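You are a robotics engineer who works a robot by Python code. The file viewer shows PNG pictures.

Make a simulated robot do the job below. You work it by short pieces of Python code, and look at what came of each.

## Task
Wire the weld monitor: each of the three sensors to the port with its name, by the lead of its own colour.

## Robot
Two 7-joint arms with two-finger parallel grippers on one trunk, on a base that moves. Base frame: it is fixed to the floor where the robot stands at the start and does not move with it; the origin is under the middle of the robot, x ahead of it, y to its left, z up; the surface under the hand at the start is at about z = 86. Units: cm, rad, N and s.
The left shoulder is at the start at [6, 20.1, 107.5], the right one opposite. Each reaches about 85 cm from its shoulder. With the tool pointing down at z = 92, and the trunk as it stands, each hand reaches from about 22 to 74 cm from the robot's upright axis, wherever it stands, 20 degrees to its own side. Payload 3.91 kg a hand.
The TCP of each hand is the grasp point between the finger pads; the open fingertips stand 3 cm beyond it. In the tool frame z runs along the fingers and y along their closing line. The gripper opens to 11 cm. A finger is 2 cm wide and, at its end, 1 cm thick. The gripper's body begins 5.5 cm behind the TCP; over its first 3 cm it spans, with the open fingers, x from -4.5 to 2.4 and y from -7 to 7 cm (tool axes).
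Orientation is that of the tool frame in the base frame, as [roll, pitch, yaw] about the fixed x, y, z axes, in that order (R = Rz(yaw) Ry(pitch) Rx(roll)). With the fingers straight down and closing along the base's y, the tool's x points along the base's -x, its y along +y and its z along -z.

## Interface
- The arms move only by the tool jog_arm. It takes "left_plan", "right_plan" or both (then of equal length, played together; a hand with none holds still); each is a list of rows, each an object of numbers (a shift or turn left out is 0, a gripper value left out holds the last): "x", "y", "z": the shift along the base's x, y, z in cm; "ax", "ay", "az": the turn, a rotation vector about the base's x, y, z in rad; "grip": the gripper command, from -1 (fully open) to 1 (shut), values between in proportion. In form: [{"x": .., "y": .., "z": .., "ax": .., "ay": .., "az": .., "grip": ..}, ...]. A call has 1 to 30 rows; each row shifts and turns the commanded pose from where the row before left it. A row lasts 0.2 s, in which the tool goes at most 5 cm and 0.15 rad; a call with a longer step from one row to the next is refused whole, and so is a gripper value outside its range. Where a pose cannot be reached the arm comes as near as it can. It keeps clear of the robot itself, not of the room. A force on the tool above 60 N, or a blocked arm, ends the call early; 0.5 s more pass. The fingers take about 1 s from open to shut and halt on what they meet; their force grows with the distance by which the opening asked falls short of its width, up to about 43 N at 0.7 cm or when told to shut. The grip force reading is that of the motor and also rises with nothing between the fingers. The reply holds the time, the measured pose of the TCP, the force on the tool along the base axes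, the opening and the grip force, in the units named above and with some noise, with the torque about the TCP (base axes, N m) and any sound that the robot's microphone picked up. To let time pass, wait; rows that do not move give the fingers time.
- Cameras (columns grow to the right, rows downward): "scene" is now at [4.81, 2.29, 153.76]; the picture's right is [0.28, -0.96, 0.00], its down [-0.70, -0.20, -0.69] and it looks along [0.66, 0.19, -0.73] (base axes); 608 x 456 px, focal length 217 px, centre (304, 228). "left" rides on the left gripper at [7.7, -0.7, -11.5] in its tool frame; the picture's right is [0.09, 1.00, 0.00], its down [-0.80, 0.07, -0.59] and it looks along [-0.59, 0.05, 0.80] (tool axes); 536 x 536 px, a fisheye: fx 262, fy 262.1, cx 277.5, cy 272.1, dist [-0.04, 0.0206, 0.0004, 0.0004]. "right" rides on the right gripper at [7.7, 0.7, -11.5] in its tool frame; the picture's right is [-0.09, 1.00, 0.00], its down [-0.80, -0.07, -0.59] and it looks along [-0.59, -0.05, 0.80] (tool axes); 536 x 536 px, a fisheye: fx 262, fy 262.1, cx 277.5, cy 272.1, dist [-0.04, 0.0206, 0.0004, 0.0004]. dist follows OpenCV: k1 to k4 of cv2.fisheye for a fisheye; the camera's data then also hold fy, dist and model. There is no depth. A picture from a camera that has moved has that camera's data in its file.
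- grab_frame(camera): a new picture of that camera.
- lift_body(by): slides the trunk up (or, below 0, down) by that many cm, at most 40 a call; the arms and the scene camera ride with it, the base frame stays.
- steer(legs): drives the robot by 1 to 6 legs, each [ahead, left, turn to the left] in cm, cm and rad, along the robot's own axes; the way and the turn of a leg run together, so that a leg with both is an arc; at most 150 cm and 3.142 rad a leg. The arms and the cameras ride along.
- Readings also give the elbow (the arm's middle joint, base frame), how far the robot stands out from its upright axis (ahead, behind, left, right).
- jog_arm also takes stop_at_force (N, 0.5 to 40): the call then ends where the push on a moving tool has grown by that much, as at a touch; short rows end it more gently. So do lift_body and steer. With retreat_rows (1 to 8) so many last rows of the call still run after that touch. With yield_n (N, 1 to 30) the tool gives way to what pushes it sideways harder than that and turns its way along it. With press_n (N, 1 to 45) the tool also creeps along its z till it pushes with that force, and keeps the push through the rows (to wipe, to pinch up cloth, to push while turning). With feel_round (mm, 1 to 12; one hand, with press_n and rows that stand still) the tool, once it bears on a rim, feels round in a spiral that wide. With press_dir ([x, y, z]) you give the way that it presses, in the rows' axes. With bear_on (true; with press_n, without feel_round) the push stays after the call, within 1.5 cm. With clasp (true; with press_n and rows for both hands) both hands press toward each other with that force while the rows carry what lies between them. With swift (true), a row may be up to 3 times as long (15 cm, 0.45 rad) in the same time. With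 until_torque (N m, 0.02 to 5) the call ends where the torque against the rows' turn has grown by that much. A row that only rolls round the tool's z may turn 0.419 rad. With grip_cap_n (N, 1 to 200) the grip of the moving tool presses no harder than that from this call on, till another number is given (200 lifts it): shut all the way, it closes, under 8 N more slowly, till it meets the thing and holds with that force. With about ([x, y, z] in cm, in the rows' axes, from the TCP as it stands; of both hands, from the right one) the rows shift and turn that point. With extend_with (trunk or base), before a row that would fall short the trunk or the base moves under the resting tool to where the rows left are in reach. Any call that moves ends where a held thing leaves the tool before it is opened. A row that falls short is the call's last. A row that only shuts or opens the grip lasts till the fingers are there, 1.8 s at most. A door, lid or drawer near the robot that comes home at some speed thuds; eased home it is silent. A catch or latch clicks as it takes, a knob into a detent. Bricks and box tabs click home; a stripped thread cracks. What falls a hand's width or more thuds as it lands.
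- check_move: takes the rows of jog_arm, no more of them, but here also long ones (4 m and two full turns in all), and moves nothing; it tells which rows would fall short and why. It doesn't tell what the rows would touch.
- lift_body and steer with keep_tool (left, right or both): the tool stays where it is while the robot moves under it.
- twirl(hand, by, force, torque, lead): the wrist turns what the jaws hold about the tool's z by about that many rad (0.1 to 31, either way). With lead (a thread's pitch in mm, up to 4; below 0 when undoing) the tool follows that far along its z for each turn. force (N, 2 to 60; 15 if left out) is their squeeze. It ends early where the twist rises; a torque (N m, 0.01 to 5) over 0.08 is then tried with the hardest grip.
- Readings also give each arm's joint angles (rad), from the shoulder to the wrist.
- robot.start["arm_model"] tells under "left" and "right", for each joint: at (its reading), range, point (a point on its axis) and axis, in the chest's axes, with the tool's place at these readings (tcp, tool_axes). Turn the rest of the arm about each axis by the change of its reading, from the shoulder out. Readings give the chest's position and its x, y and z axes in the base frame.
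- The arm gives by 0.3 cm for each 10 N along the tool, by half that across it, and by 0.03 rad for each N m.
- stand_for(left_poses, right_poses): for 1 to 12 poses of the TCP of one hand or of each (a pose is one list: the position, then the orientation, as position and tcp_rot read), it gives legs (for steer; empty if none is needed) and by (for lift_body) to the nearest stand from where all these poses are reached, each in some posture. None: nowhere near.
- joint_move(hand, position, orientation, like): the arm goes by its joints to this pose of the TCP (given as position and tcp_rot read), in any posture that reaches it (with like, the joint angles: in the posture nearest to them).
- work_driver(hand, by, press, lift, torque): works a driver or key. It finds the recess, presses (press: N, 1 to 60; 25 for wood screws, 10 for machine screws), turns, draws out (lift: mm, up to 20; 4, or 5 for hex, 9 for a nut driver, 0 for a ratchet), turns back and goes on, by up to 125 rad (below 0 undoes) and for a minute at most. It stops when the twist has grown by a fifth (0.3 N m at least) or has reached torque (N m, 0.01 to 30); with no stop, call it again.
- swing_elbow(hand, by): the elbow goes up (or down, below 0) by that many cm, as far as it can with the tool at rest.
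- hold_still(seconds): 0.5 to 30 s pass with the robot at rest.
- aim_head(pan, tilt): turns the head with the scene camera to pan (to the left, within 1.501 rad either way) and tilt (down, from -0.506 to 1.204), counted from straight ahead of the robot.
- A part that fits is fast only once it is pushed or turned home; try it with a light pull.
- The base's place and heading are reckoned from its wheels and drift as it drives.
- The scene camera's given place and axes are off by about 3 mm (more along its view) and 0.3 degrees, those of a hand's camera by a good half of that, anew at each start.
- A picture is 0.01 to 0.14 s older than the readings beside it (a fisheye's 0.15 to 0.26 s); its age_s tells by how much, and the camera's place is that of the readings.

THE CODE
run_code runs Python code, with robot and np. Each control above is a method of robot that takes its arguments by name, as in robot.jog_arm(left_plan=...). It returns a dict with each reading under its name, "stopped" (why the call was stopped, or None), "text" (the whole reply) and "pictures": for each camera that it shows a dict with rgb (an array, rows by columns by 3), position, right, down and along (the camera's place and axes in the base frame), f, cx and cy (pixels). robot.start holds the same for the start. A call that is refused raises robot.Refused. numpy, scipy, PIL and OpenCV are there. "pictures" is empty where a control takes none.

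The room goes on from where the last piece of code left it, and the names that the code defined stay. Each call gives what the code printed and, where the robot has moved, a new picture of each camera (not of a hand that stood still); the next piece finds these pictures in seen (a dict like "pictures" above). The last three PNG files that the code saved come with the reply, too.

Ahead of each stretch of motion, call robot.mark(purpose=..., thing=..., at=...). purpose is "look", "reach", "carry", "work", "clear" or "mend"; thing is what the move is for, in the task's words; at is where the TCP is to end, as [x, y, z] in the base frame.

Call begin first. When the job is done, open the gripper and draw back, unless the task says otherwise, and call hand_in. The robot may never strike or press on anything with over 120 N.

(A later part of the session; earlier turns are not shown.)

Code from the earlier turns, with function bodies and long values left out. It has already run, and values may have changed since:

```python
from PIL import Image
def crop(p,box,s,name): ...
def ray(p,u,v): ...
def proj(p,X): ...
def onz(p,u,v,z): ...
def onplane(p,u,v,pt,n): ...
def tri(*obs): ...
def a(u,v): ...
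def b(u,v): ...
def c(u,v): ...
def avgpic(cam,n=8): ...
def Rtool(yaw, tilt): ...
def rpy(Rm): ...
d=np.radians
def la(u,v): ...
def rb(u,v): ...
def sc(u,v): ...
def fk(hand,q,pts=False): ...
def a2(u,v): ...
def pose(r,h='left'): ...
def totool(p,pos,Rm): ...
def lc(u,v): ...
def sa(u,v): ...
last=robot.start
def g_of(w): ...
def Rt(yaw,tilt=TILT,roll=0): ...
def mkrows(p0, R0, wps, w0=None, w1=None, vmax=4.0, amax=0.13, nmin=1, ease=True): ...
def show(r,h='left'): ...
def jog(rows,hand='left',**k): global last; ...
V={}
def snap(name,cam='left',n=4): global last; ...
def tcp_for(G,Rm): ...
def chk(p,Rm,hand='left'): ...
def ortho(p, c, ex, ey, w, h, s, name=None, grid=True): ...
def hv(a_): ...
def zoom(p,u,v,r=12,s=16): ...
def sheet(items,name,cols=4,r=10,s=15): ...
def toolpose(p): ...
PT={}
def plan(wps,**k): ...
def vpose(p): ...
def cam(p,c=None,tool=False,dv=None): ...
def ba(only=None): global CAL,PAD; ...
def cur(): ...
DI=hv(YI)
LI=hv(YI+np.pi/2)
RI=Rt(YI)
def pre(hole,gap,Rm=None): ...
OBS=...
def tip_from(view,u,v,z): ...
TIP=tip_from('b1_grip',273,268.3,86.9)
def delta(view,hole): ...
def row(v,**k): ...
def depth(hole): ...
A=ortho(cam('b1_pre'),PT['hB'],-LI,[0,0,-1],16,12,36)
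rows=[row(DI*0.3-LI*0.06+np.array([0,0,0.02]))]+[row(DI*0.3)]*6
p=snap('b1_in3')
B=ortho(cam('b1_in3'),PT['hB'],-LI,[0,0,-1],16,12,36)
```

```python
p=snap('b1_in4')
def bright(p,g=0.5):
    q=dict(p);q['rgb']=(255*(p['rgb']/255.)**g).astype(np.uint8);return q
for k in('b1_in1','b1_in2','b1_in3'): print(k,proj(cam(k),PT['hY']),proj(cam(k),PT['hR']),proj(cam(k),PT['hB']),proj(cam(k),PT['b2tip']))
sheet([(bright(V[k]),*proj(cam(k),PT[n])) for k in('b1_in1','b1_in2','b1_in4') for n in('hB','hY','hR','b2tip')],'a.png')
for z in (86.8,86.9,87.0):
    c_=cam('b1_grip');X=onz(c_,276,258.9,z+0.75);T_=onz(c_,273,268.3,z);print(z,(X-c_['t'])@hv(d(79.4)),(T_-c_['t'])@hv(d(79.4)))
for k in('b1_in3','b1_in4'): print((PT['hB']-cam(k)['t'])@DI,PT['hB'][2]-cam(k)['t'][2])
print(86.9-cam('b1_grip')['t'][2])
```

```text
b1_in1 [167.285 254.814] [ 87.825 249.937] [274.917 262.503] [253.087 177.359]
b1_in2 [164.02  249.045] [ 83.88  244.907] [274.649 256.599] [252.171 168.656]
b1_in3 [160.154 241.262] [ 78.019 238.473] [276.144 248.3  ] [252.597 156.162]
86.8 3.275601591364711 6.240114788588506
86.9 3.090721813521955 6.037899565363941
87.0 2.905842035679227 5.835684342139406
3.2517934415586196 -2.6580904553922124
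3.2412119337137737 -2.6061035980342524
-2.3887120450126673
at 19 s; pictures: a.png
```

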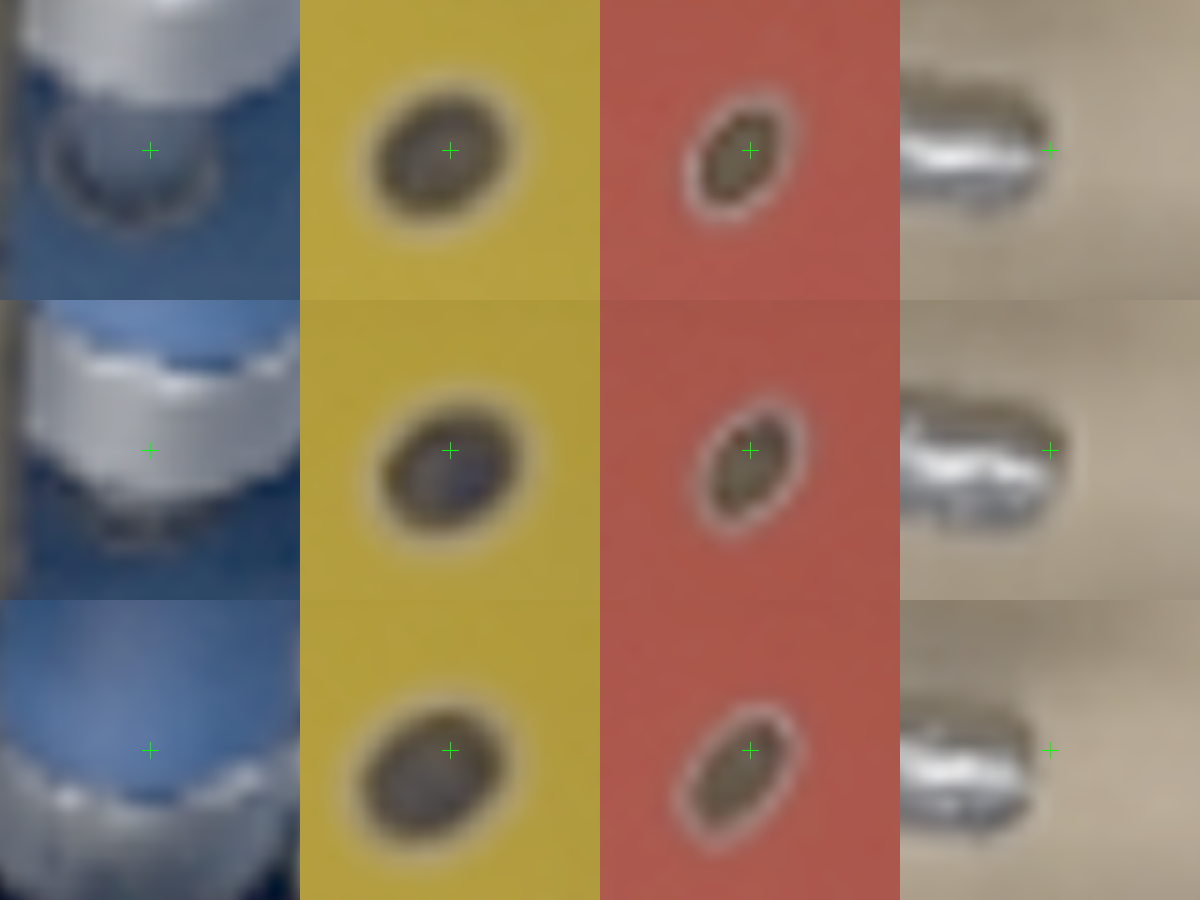

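```python
t0,R0=cur()
robot.mark(purpose='clear',thing='blue lead plug in the GAS sensor',at=[float(v) for v in t0-R0[:,2]*4])
jog([{'grip':g_of(3.4)}])
yw=d(76.5);Rm=Rt(yw);G=PT['b2tip']-4.95*hv(d(78.5))+0.9*hv(yw+np.pi/2);G[2]=86.85;T=tcp_for(G,Rm);print(G,T)
robot.mark(purpose='reach',thing='blue lead, far plug',at=[float(v) for v in T])
jog(plan([(t0-R0[:,2]*3.6,Rt(d(-2))),(np.array([66.2,42.8,97.0]),Rt(d(42))),(T+np.array([-0.2,-0.9,4]),Rm)],vmax=3,w0=3.4,w1=4.6))
p=snap('b2_lo');crop(p,(130,100,430,310),4,'a.png')
ortho(cam('b2_lo'),G,hv(yw-np.pi/2),-hv(yw),12,12,80,'b.png')
ortho(cam('b2_lo'),PT['hB']-2*DI,DI,[0,0,-1],10,5,110,'c.png')
```

```text
t 20.1 stop: None pos [69.91, 47.13, 93.57] F [0.1, -0.1, 0.1] T [-0.01, 0.01, -0.02] w 3.4 gf 0.1 q [0.733, 1.187, 1.114, 0.691, -1.208, 1.084, -0.265] elb [29.26, 43.83, 112.06]
[66.784 40.567 86.85 ] [66.54  39.552 89.24 ]
t 23.2 stop: None pos [66.44, 38.46, 93.25] F [0.2, 0.2, -1.0] T [0.03, 0.02, -0.01] w 4.49 gf 0.0 q [0.382, 1.112, 0.674, 0.888, -1.471, 1.388, 1.663] elb [34.11, 35.89, 118.09]
at 23 s; pictures: scene, left, a.png, b.png, c.png
```

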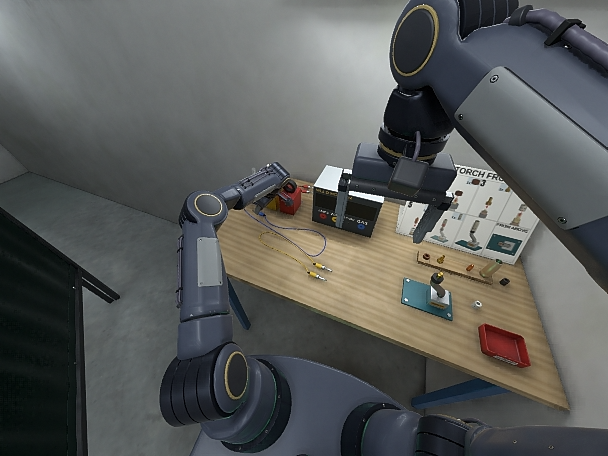

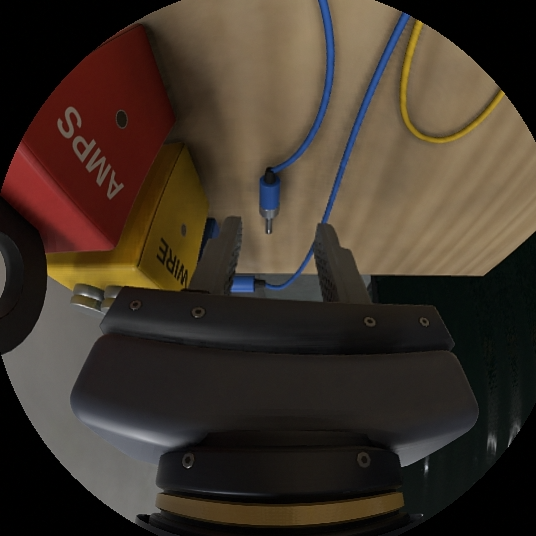

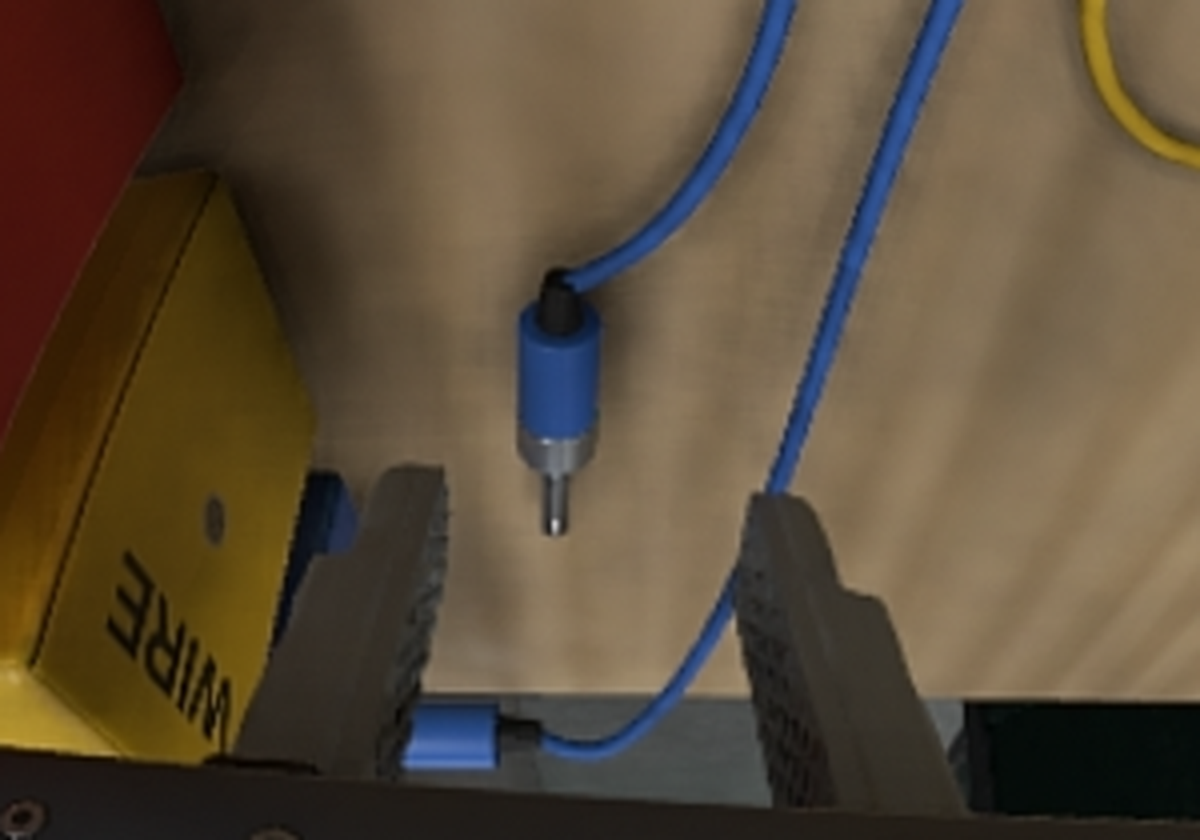

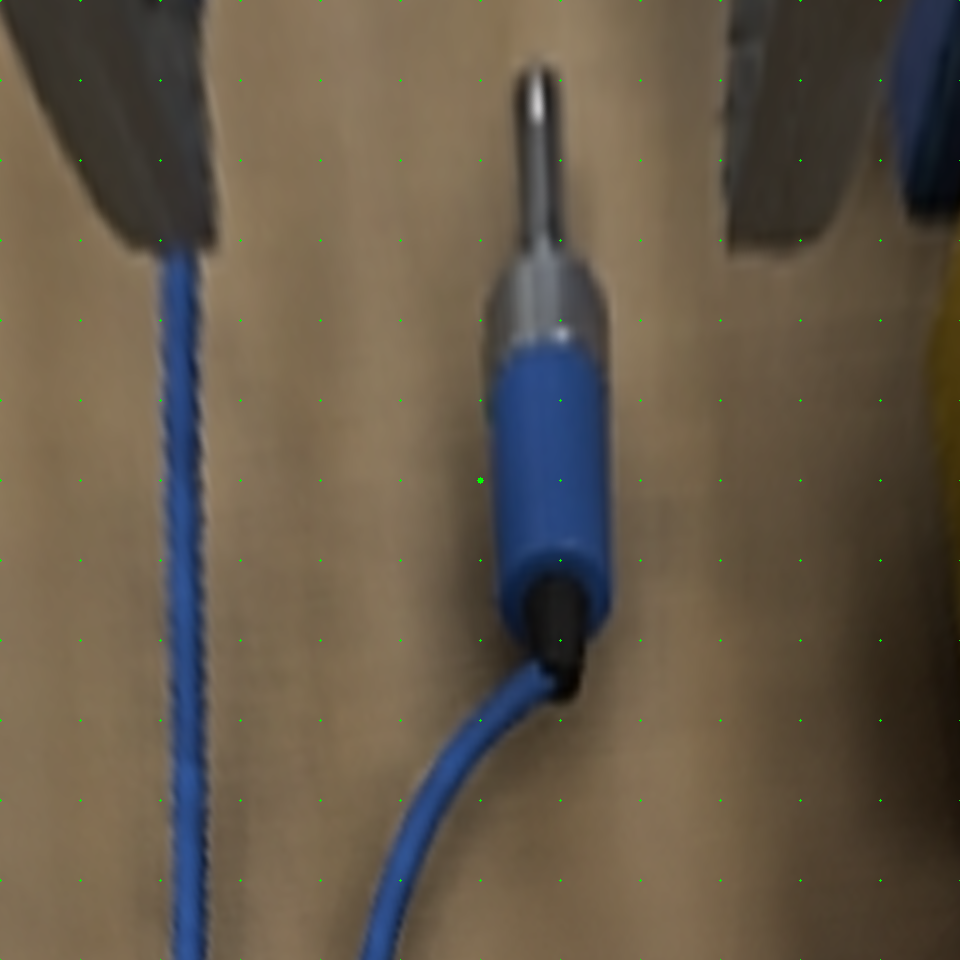

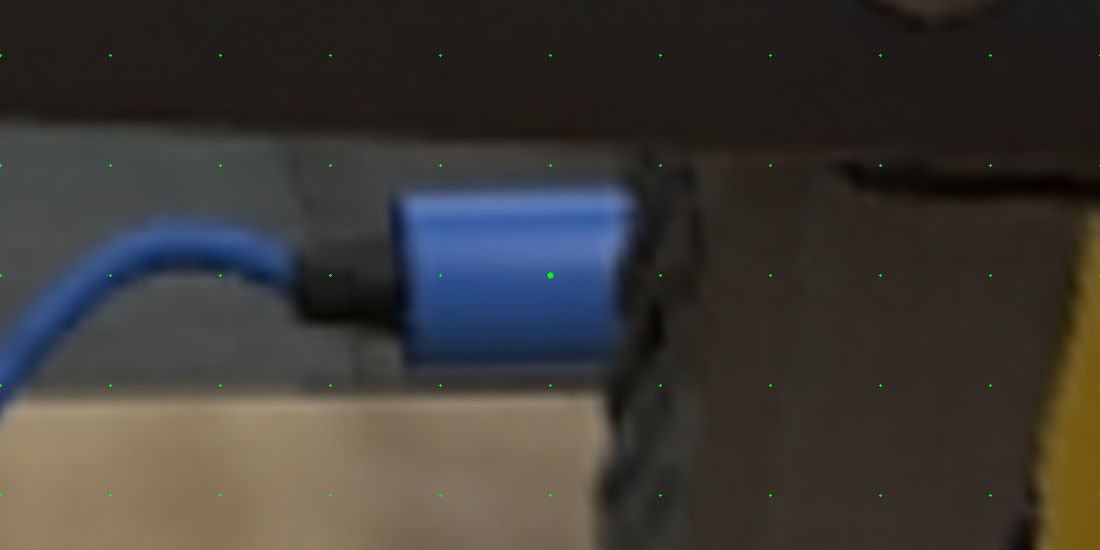

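```python
G2=G+0.3*hv(yw-np.pi/2);G2[2]=86.87;T=tcp_for(G2,Rm)
robot.mark(purpose='reach',thing='blue lead, far plug',at=[float(v) for v in T])
rows=plan([(T,Rm)],vmax=0.9)
for r_ in rows: r_['grip']=g_of(3.4)
jog(rows,stop_at_force=3);print(cur()[0],T)
p=snap('b2_at');crop(p,(180,140,380,310),6,'a.png')
```

```text
t 25.3 stop: None pos [66.8, 39.46, 89.21] F [0.7, 0.0, 0.6] T [0.02, -0.03, -0.05] w 3.42 gf 0.1 q [0.4, 1.176, 0.639, 0.857, -1.484, 1.318, 1.66] elb [34.63, 36.12, 115.56]
[66.846 39.495 89.175] [66.832 39.482 89.26 ]
at 25 s; pictures: scene, left, a.png
```

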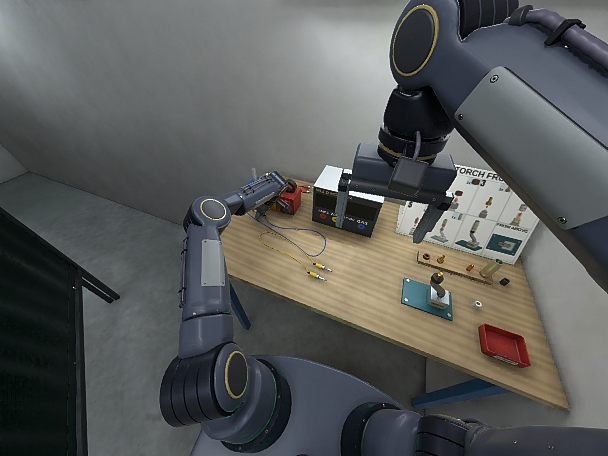

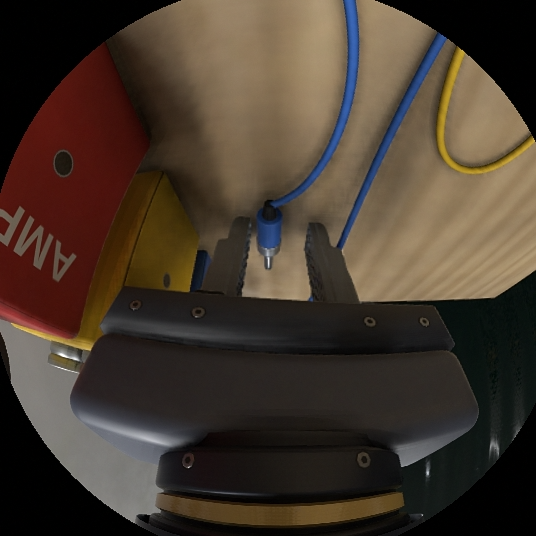

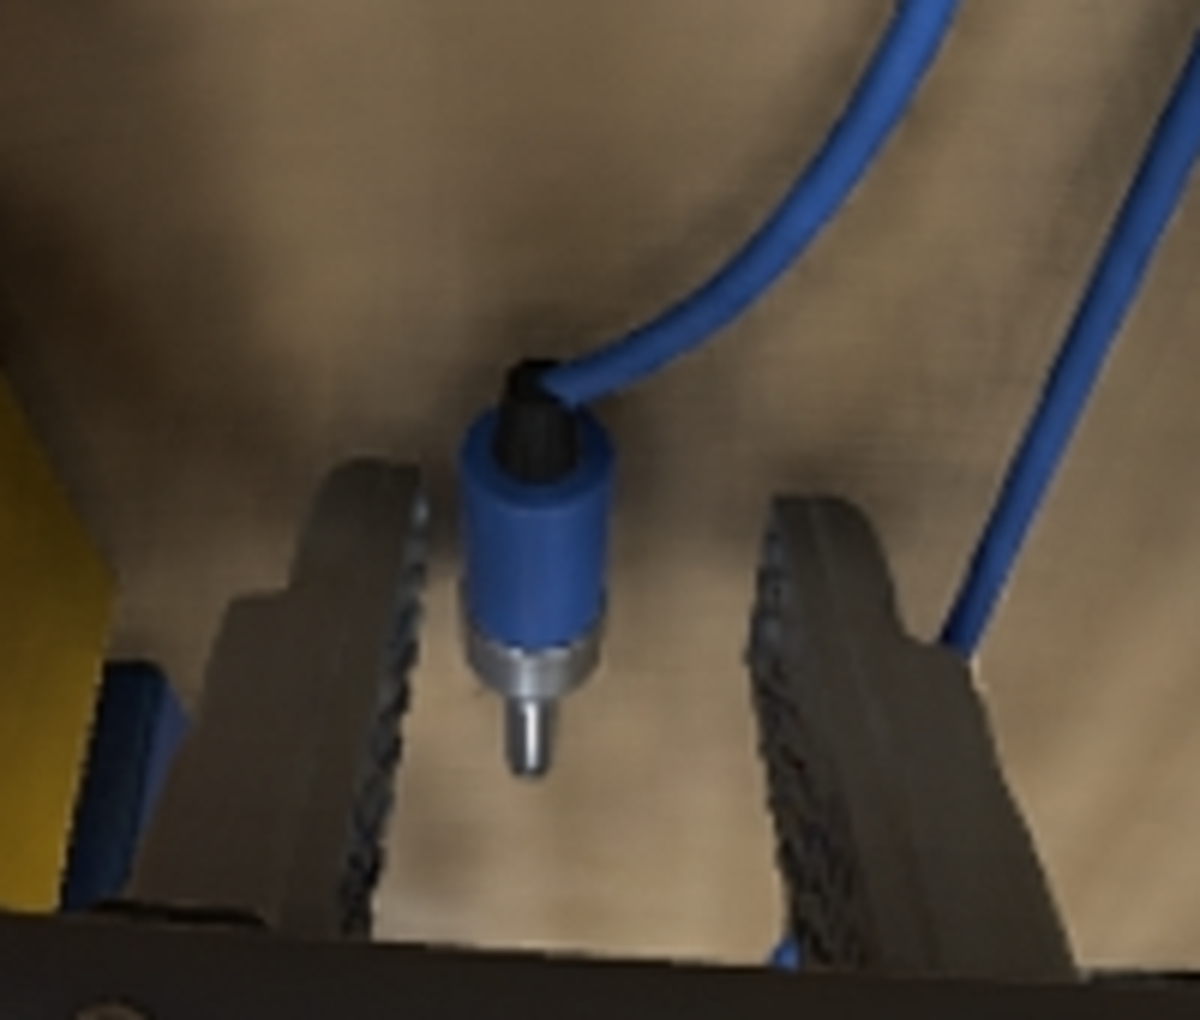

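```python
jog([{'grip':1.0}])
p=snap('b2_grip');crop(p,(180,140,380,310),6,'a.png');print(cur()[0])
sheet([('b2_lo',183.3,229.8),('b2_lo',121.3,118.8),('b2_lo',268.2,230.5),('b2_grip',273,267),
('b2_at',166.5,281.5),('b2_at',63.5,163),('b2_at',267.7,266),('b1_grip',273,267)],'b.png',r=15,s=10)
```

```text
t 26.0 stop: None pos [66.88, 39.49, 89.36] F [0.6, 0.1, -0.1] T [-0.01, -0.02, -0.03] w 1.41 gf 43.0 q [0.398, 1.178, 0.639, 0.853, -1.484, 1.319, 1.658] elb [34.92, 35.87, 115.77]
[66.907 39.483 89.239]
at 26 s; pictures: scene, left, a.png, b.png
```

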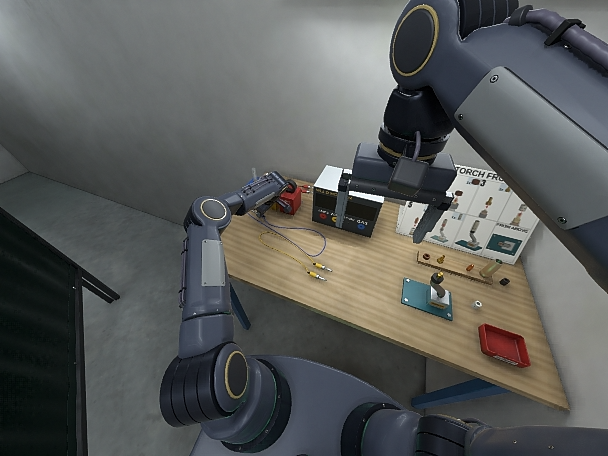

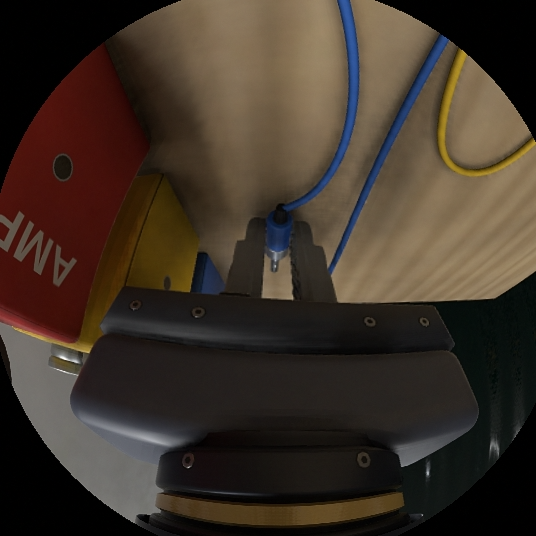

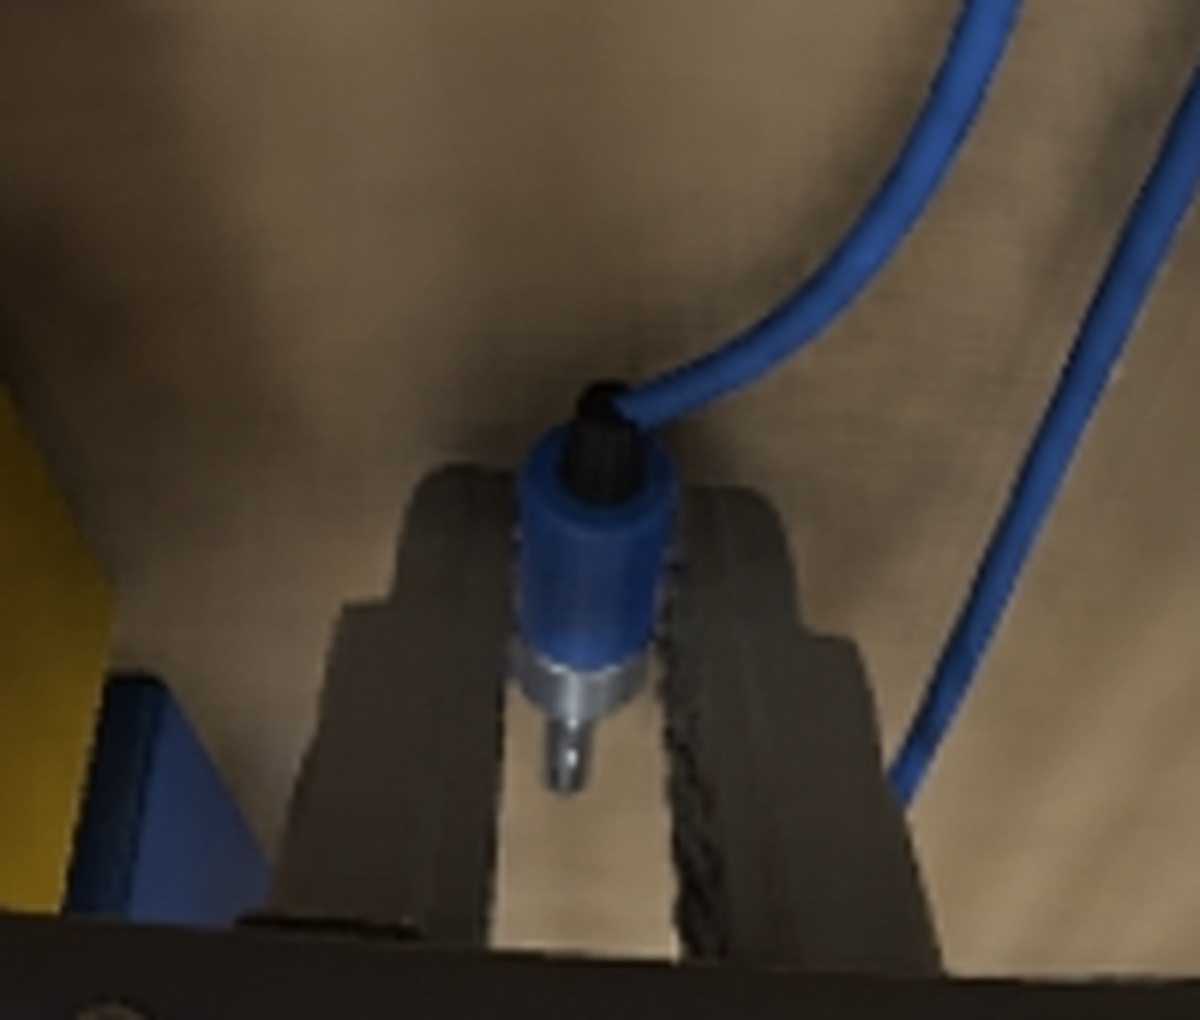

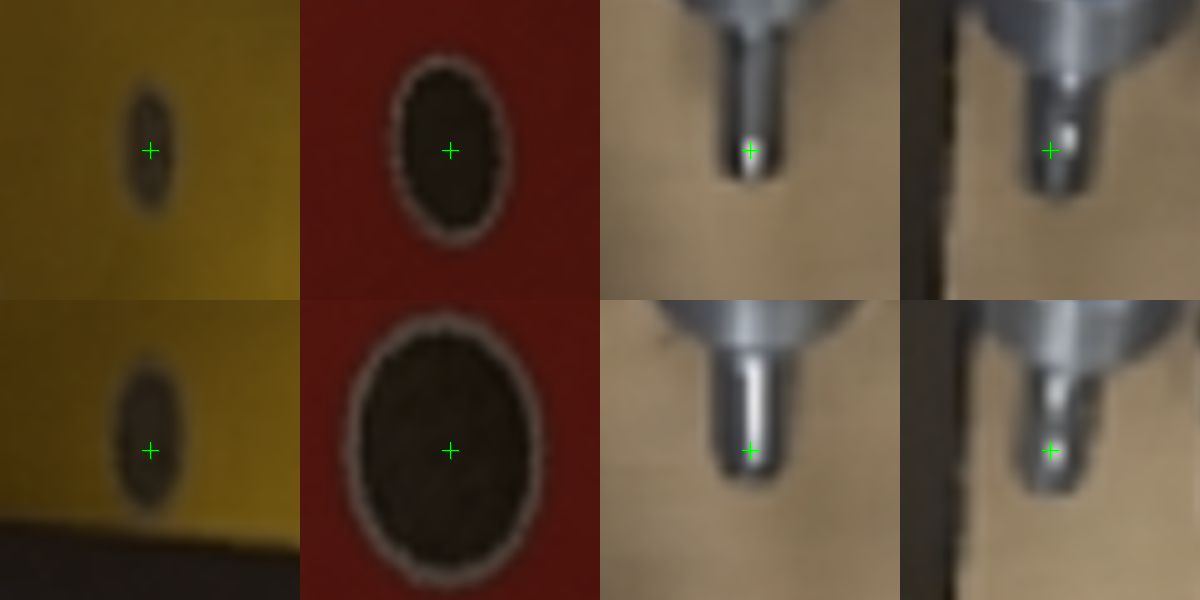

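```python
OBS+=[('b2_lo','hY',183.3,230.0),('b2_lo','hR',121.3,118.8),('b2_lo','b2tip',268.2,230.9),('b2_at','hY',166.4,280.5),('b2_at','hR',63.0,162.9),('b2_at','b2tip',267.8,266.4),
('b1_in1','hB',273.7,263.0),('b1_in1','hY',166.6,255.3),('b1_in1','hR',87.1,250.4),('b1_in1','b2tip',253.0,177.6),
('b1_in2','hY',164.0,250.3),('b1_in2','hR',83.9,246.0),('b1_in2','b2tip',253.3,169.9)]
s=ba()
c_=cam('b1_in4');print('hole below TCP at seat',PT['hB'][2]-c_['t'][2],(PT['hB']-c_['t'])@DI)
TIP=tip_from('b2_grip',273.8,268.8,86.8);print(TIP,RI@TIP)
pB=PT['pR']-16*LI;pB[2]=PT['hB'][2]
def pre(hole,gap,Rm=None):
    Rm=RI if Rm is None else Rm
    return hole-gap*DI-Rm@TIP
t0,R0=cur();T=pre(pB,4)+[0,0,2.5]
rows=plan([(t0+[-0.3,-0.4,3.5],Rt(d(75))),(np.array([62,28,96.5]),Rt(d(35))),(np.array([59,12,97]),Rt(d(2))),(T,RI)],vmax=3.5)
print(len(rows),T,robot.check_move(left_plan=rows)['text'])
robot.mark(purpose='carry',thing='blue lead plug to the GAS port',at=[float(v) for v in pre(pB,1)])
jog(rows)
p=snap('b2_far');crop(p,(170,150,470,310),4,'a.png')
ortho(cam('b2_far'),pB+8*LI,-LI,[0,0,-1],26,12,45,'b.png')
```

```text
CAL [-0.033  0.027 -0.109] [ 1.816 -0.172  2.832] sd [0.04  0.036 0.08 ] pad [0.954 2.863 0.076] cost 65.4 n 66 max 2.5
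b1tip [64.628 45.587 87.021] [0.041 0.134 0.111]
b2tip [68.677 45.218 86.764] [0.031 0.034 0.062]
hB [73.41  46.722 90.971] [0.054 0.039 0.066]
hR [71.617 29.802 90.975] [0.044 0.054 0.07 ]
hY [72.508 38.242 90.975] [0.034 0.042 0.064]
pR [69.986 12.586 90.893] [0.122 0.175 0.126]
hole below TCP at seat -2.5827191052557765 3.282169506958847
[-4.34   0.048  5.059] [ 6.178 -0.601 -2.429]
16 [58.158 -2.308 95.9  ] every row is in reach
t 29.8 stop: None pos [57.92, -2.35, 95.93] F [0.5, 0.9, -0.3] T [0.0, -0.01, 0.0] w 1.41 gf 43.3 q [0.042, 1.103, 0.885, 1.494, -1.581, 1.115, 1.223] elb [36.05, 26.31, 121.52]
at 30 s; pictures: scene, left, a.png, b.png
```

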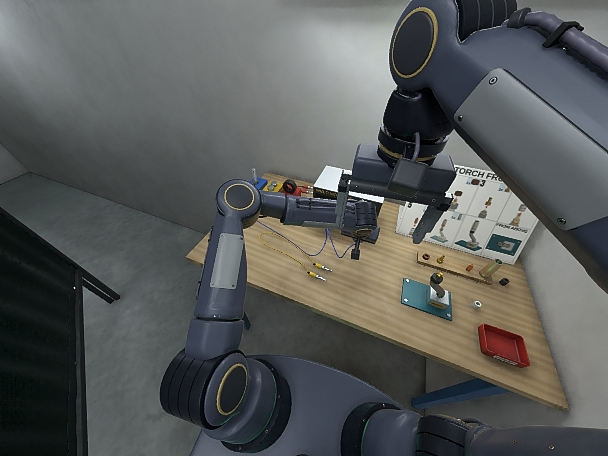

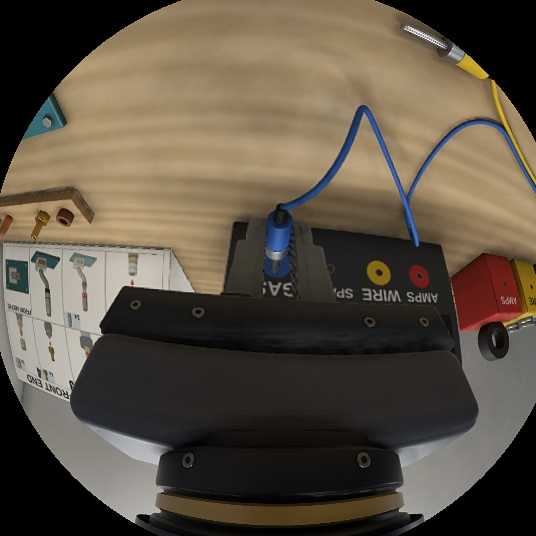

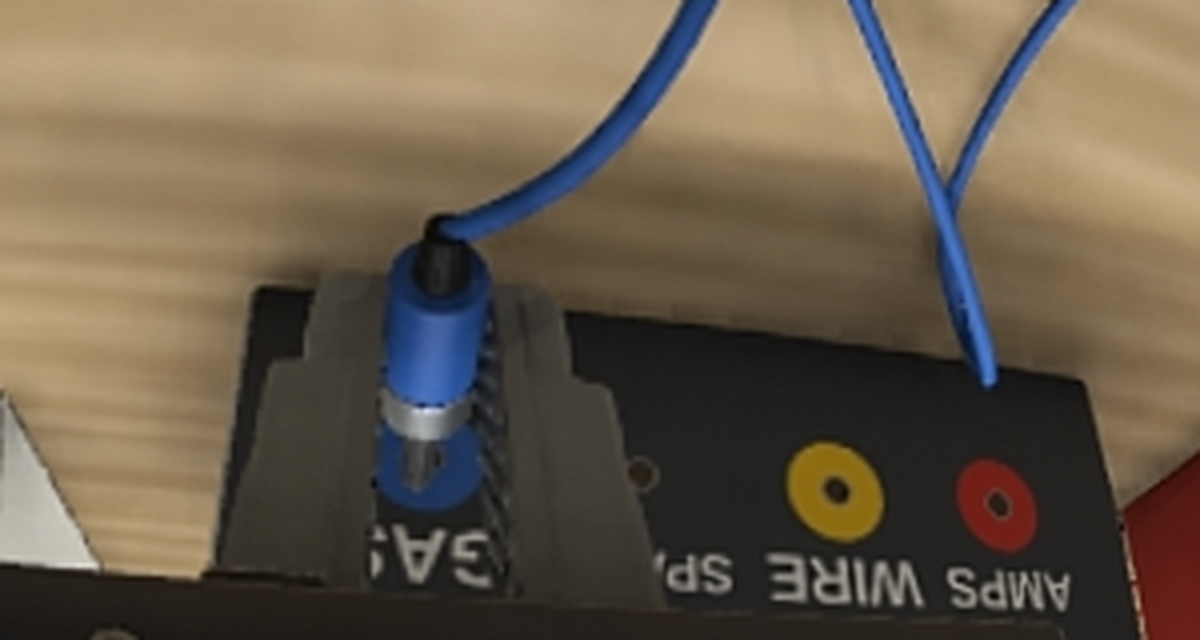

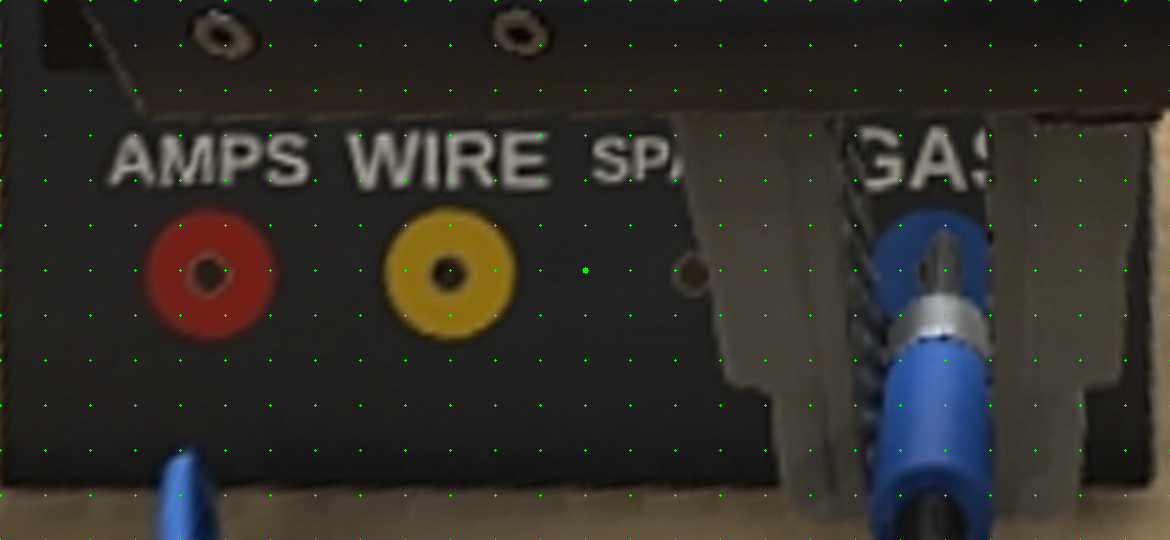

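```python
def from_ortho(view,c,ex,ey,w,h,s,px,py):
    X=np.array(c)+np.array(ex)*(px-w*s/2)/s+np.array(ey)*(py-h*s/2)/s
    return proj(cam(view),X)
for n,(px,py) in dict(pR=(210,274),pY=(449,274),pS=(693,273),pB=(934,273)).items():
    u,v=from_ortho('b2_far',pB+8*LI,-LI,[0,0,-1],26,12,45,px,py);OBS.append(('b2_far',n,u,v))
OBS+=[('start','pY',207.7,291.2),('start','pB',171.8,285.4)]
s=ba(('pR','pY','pB','hY','hR'))
def ports():
    # the four ports lie on one level line, square to the push direction
    c_=cam('b2_far');return c_
pB=onplane(cam('b2_far'),*[o[2:] for o in OBS if o[:2]==('b2_far','pB')][0],(PT['pR']+PT['pY'])/2,DI);print(pB)
T=pre(pB,1.3)
jog(plan([(T,RI)],vmax=1.5))
p=snap('b2_pre');crop(p,(230,220,330,305),12,'a.png')
ortho(cam('b2_pre'),pB+8*LI,-LI,[0,0,-1],26,12,45,'b.png')
```

```text
CAL [-0.041  0.023 -0.098] [ 1.623 -0.004  2.602] sd [0.039 0.035 0.079] pad [0.954 2.866 0.074] cost 67.2 n 70 max 2.5
hR [71.618 29.813 90.973] [0.044 0.052 0.067]
hY [72.505 38.248 90.972] [0.033 0.041 0.062]
pB [68.22  -3.097 90.968] [0.301 0.076 0.185]
pR [69.888 12.786 90.948] [0.093 0.091 0.095]
pY [69.131  7.471 91.052] [0.208 0.1   0.14 ]
[68.12  -3.091 91.02 ]
t 30.9 stop: None pos [60.61, -2.41, 93.34] F [0.2, 0.6, -0.6] T [0.01, 0.0, -0.01] w 1.41 gf 43.0 q [0.037, 1.183, 0.859, 1.395, -1.625, 1.091, 1.175] elb [37.29, 25.36, 119.39]
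at 31 s; pictures: scene, left, a.png, b.png
```

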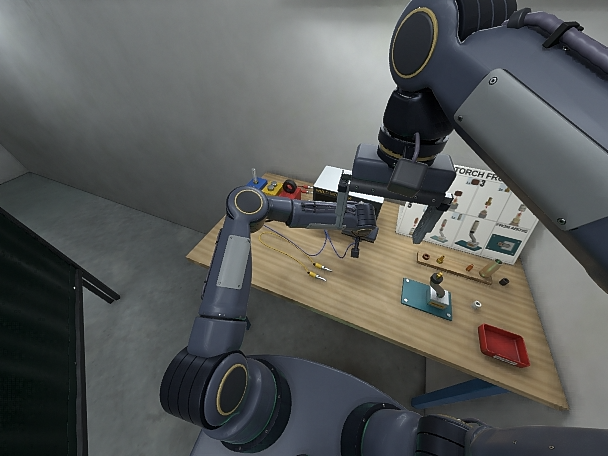

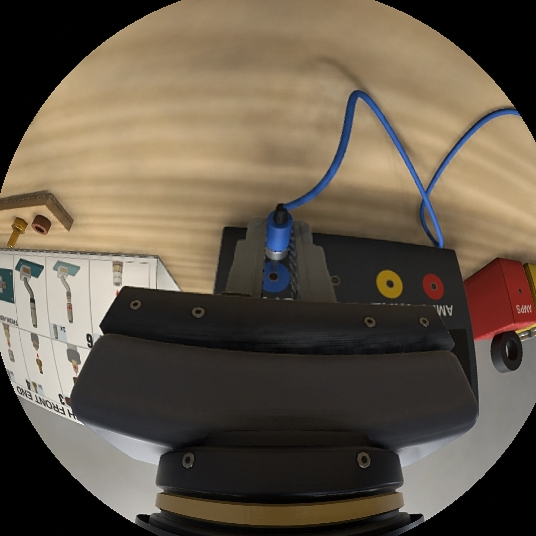

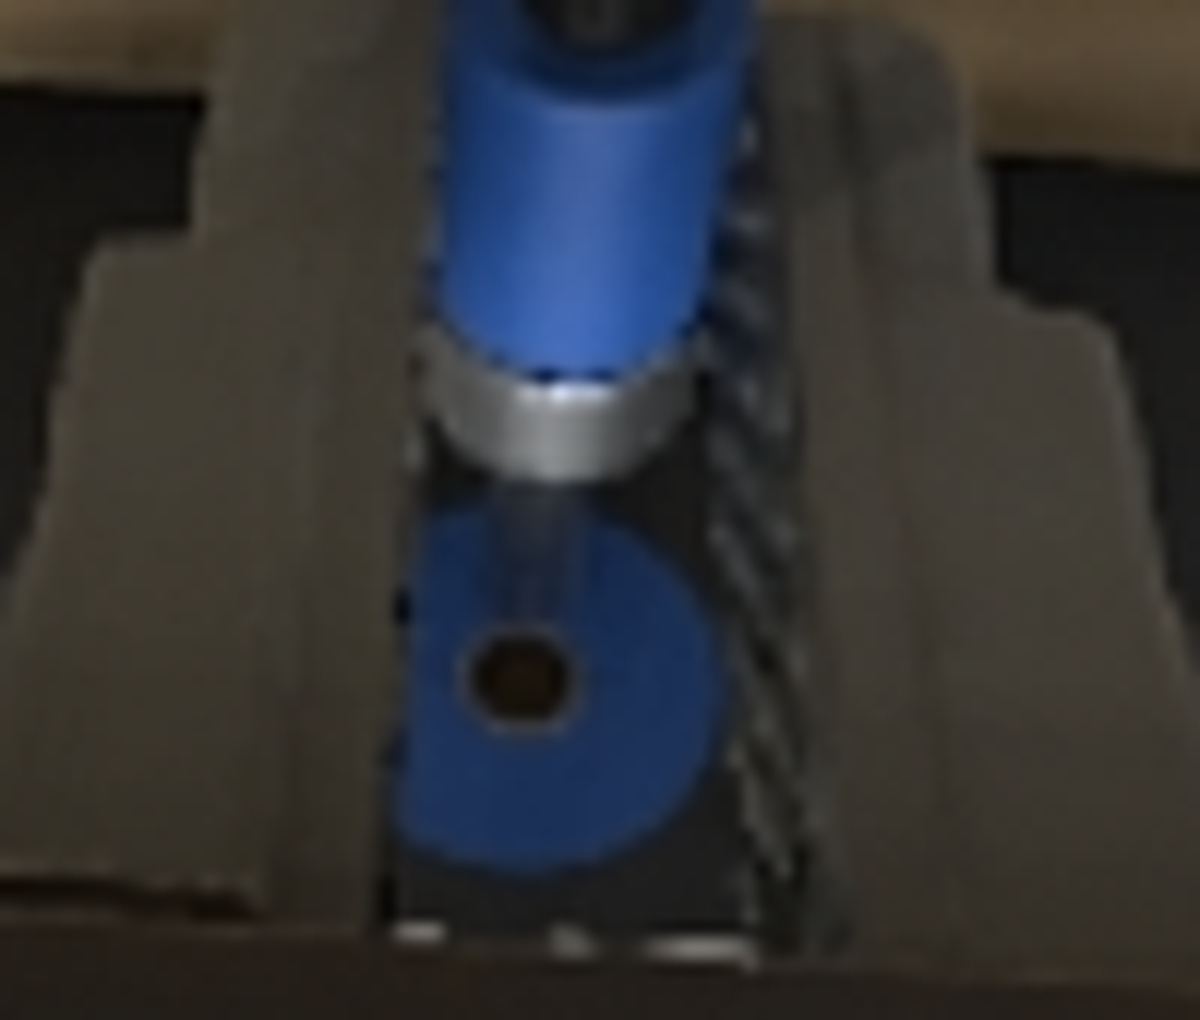

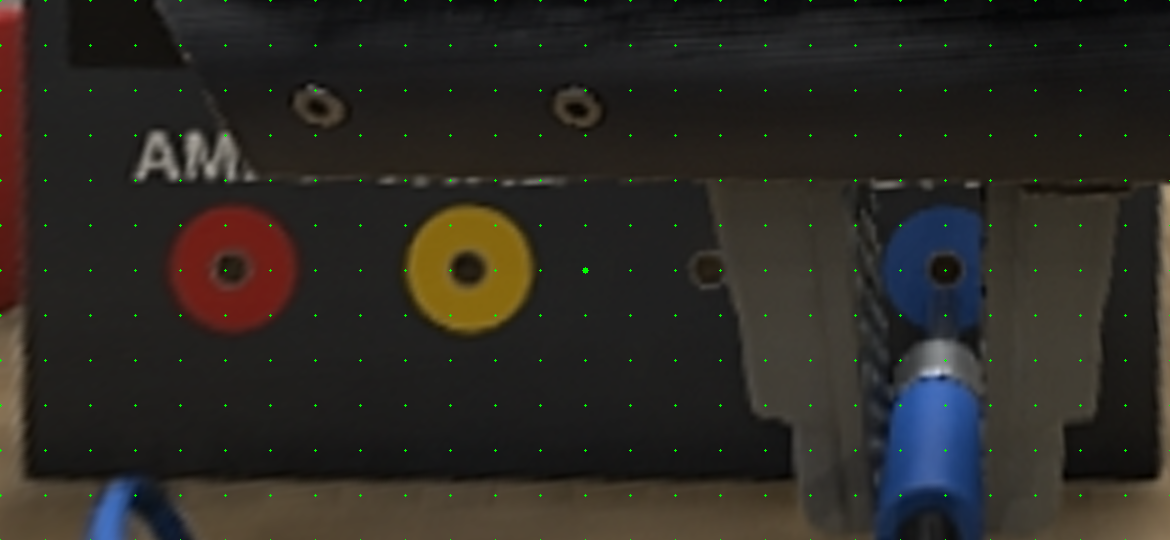

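```python
for n,(px,py) in dict(pR=(232,269),pY=(468.5,268.5),pS=(708,269),pB=(945.5,269)).items():
    u,v=from_ortho('b2_pre',pB+8*LI,-LI,[0,0,-1],26,12,45,px,py);OBS.append(('b2_pre',n,u,v))
s=ba(('pR','pY','pB','pS'))
print([PT[n]@DI for n in('pR','pY','pS','pB')],[PT[n]@LI for n in('pR','pY','pS','pB')])
DP=PT['pR']@DI
hole=onplane(cam('b2_pre'),*[o[2:] for o in OBS if o[:2]==('b2_pre','pB')][0],DP*DI,DI);print(hole)
e=delta('b2_pre',hole);ax=e@DI;lat=e-ax*DI
robot.mark(purpose='work',thing='blue lead plug into the GAS port',at=[float(v) for v in cur()[0]+e+3*DI])
rows=[row(lat*0.6+DI*0.25),row(lat*0.4+DI*0.35)]+[row(DI*(ax+0.1)/5)]*5
jog(rows,stop_at_force=5);depth(hole)
p=snap('b2_in1');crop(bright(p,0.7),(230,220,330,305),10,'a.png')
```

```text
CAL [-0.039  0.024 -0.102] [ 1.779 -0.051  2.413] sd [0.039 0.034 0.079] pad [0.954 2.864 0.075] cost 67.9 n 77 max 2.5
pB [68.247 -3.103 90.968] [0.281 0.055 0.156]
pR [69.896 12.776 90.961] [0.088 0.08  0.087]
pS [68.862  2.2   90.938] [0.949 0.182 0.453]
pY [69.179  7.457 91.047] [0.19  0.092 0.118]
[np.float64(68.17761567794214), np.float64(68.02016540841782), np.float64(68.2548473079835), np.float64(68.1971370368366)] [np.float64(20.012606376487575), np.float64(14.6467861131617), np.float64(9.38593301593785), np.float64(4.047217705140559)]
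[68.228 -3.098 90.976]
ahead 1.37 left 0.01 up 0.01 rot err [-0.005  0.004 -0.001]
t 32.7 stop: None pos [62.69, -2.68, 93.45] F [-2.0, 0.0, -1.7] T [0.05, 0.19, 0.04] w 1.41 gf 42.7 q [0.017, 1.216, 0.855, 1.292, -1.595, 1.091, 1.094] elb [37.92, 24.68, 118.68]
depth 0.67 left 0.04 up -0.02
at 33 s; pictures: scene, left, a.png
```

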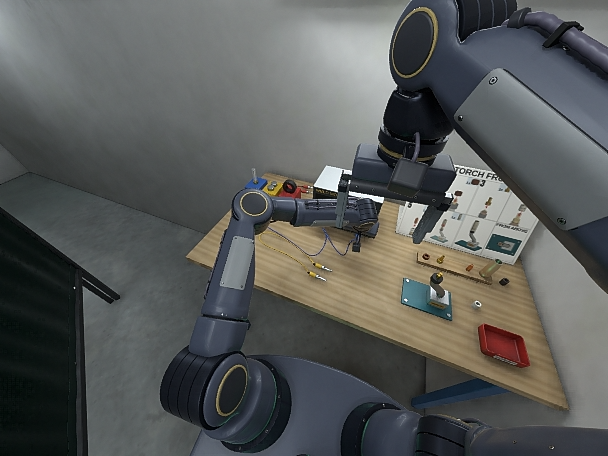

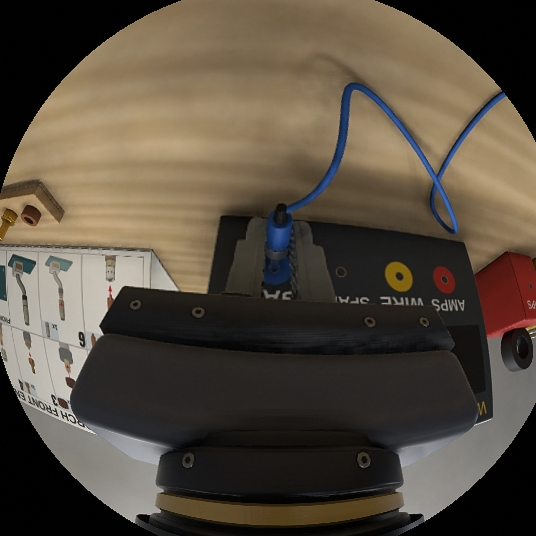

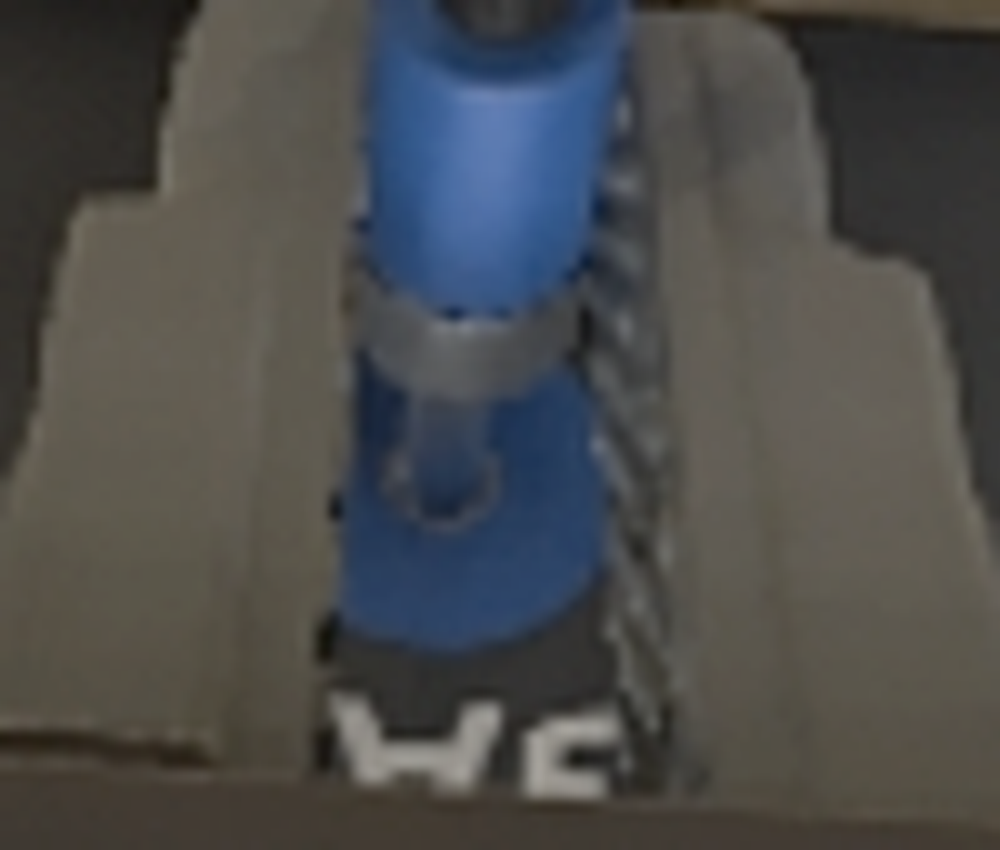

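```python
def home(hole,extra=np.zeros(3)):
    dd=depth(hole);n=int(np.ceil((3.7-dd)/0.33))
    r=jog([row(DI*0.33+extra)]+[row(DI*0.33)]*(n-1),stop_at_force=25);depth(hole);return r
def tug(hole):
    F=-np.array(last['left_contact_force'])@DI
    b_=max(0,F)*0.025+0.16
    jog([row(-DI*b_/3)]*3+[{},{},{}],stop_at_force=max(0,F)+7);depth(hole)
r=home(hole,np.array([0,0,-0.03]))
if r.get('heard')=='snap' or 'snap' in r['text']: tug(hole)
p=snap('b2_in2');crop(bright(p,0.7),(180,140,380,310),6,'a.png')
```

```text
depth 0.67 left 0.04 up -0.02
t 35.1 stop: None pos [65.12, -2.73, 93.43] F [-21.5, 5.0, -0.6] T [0.13, 0.53, 0.07] w 1.41 gf 43.3 q [-0.019, 1.269, 0.85, 1.131, -1.548, 1.105, 0.977] elb [38.49, 23.06, 117.32]
   heard snap
depth 3.17 left 0.10 up -0.12
t 36.4 stop: None pos [65.1, -2.71, 93.39] F [-6.6, 3.1, -0.6] T [0.08, 0.31, 0.09] w 1.41 gf 43.4 q [-0.01, 1.262, 0.862, 1.155, -1.569, 1.105, 0.997] elb [38.14, 23.13, 117.11]
depth 3.18 left 0.17 up -0.12
at 36 s; pictures: scene, left, a.png
```

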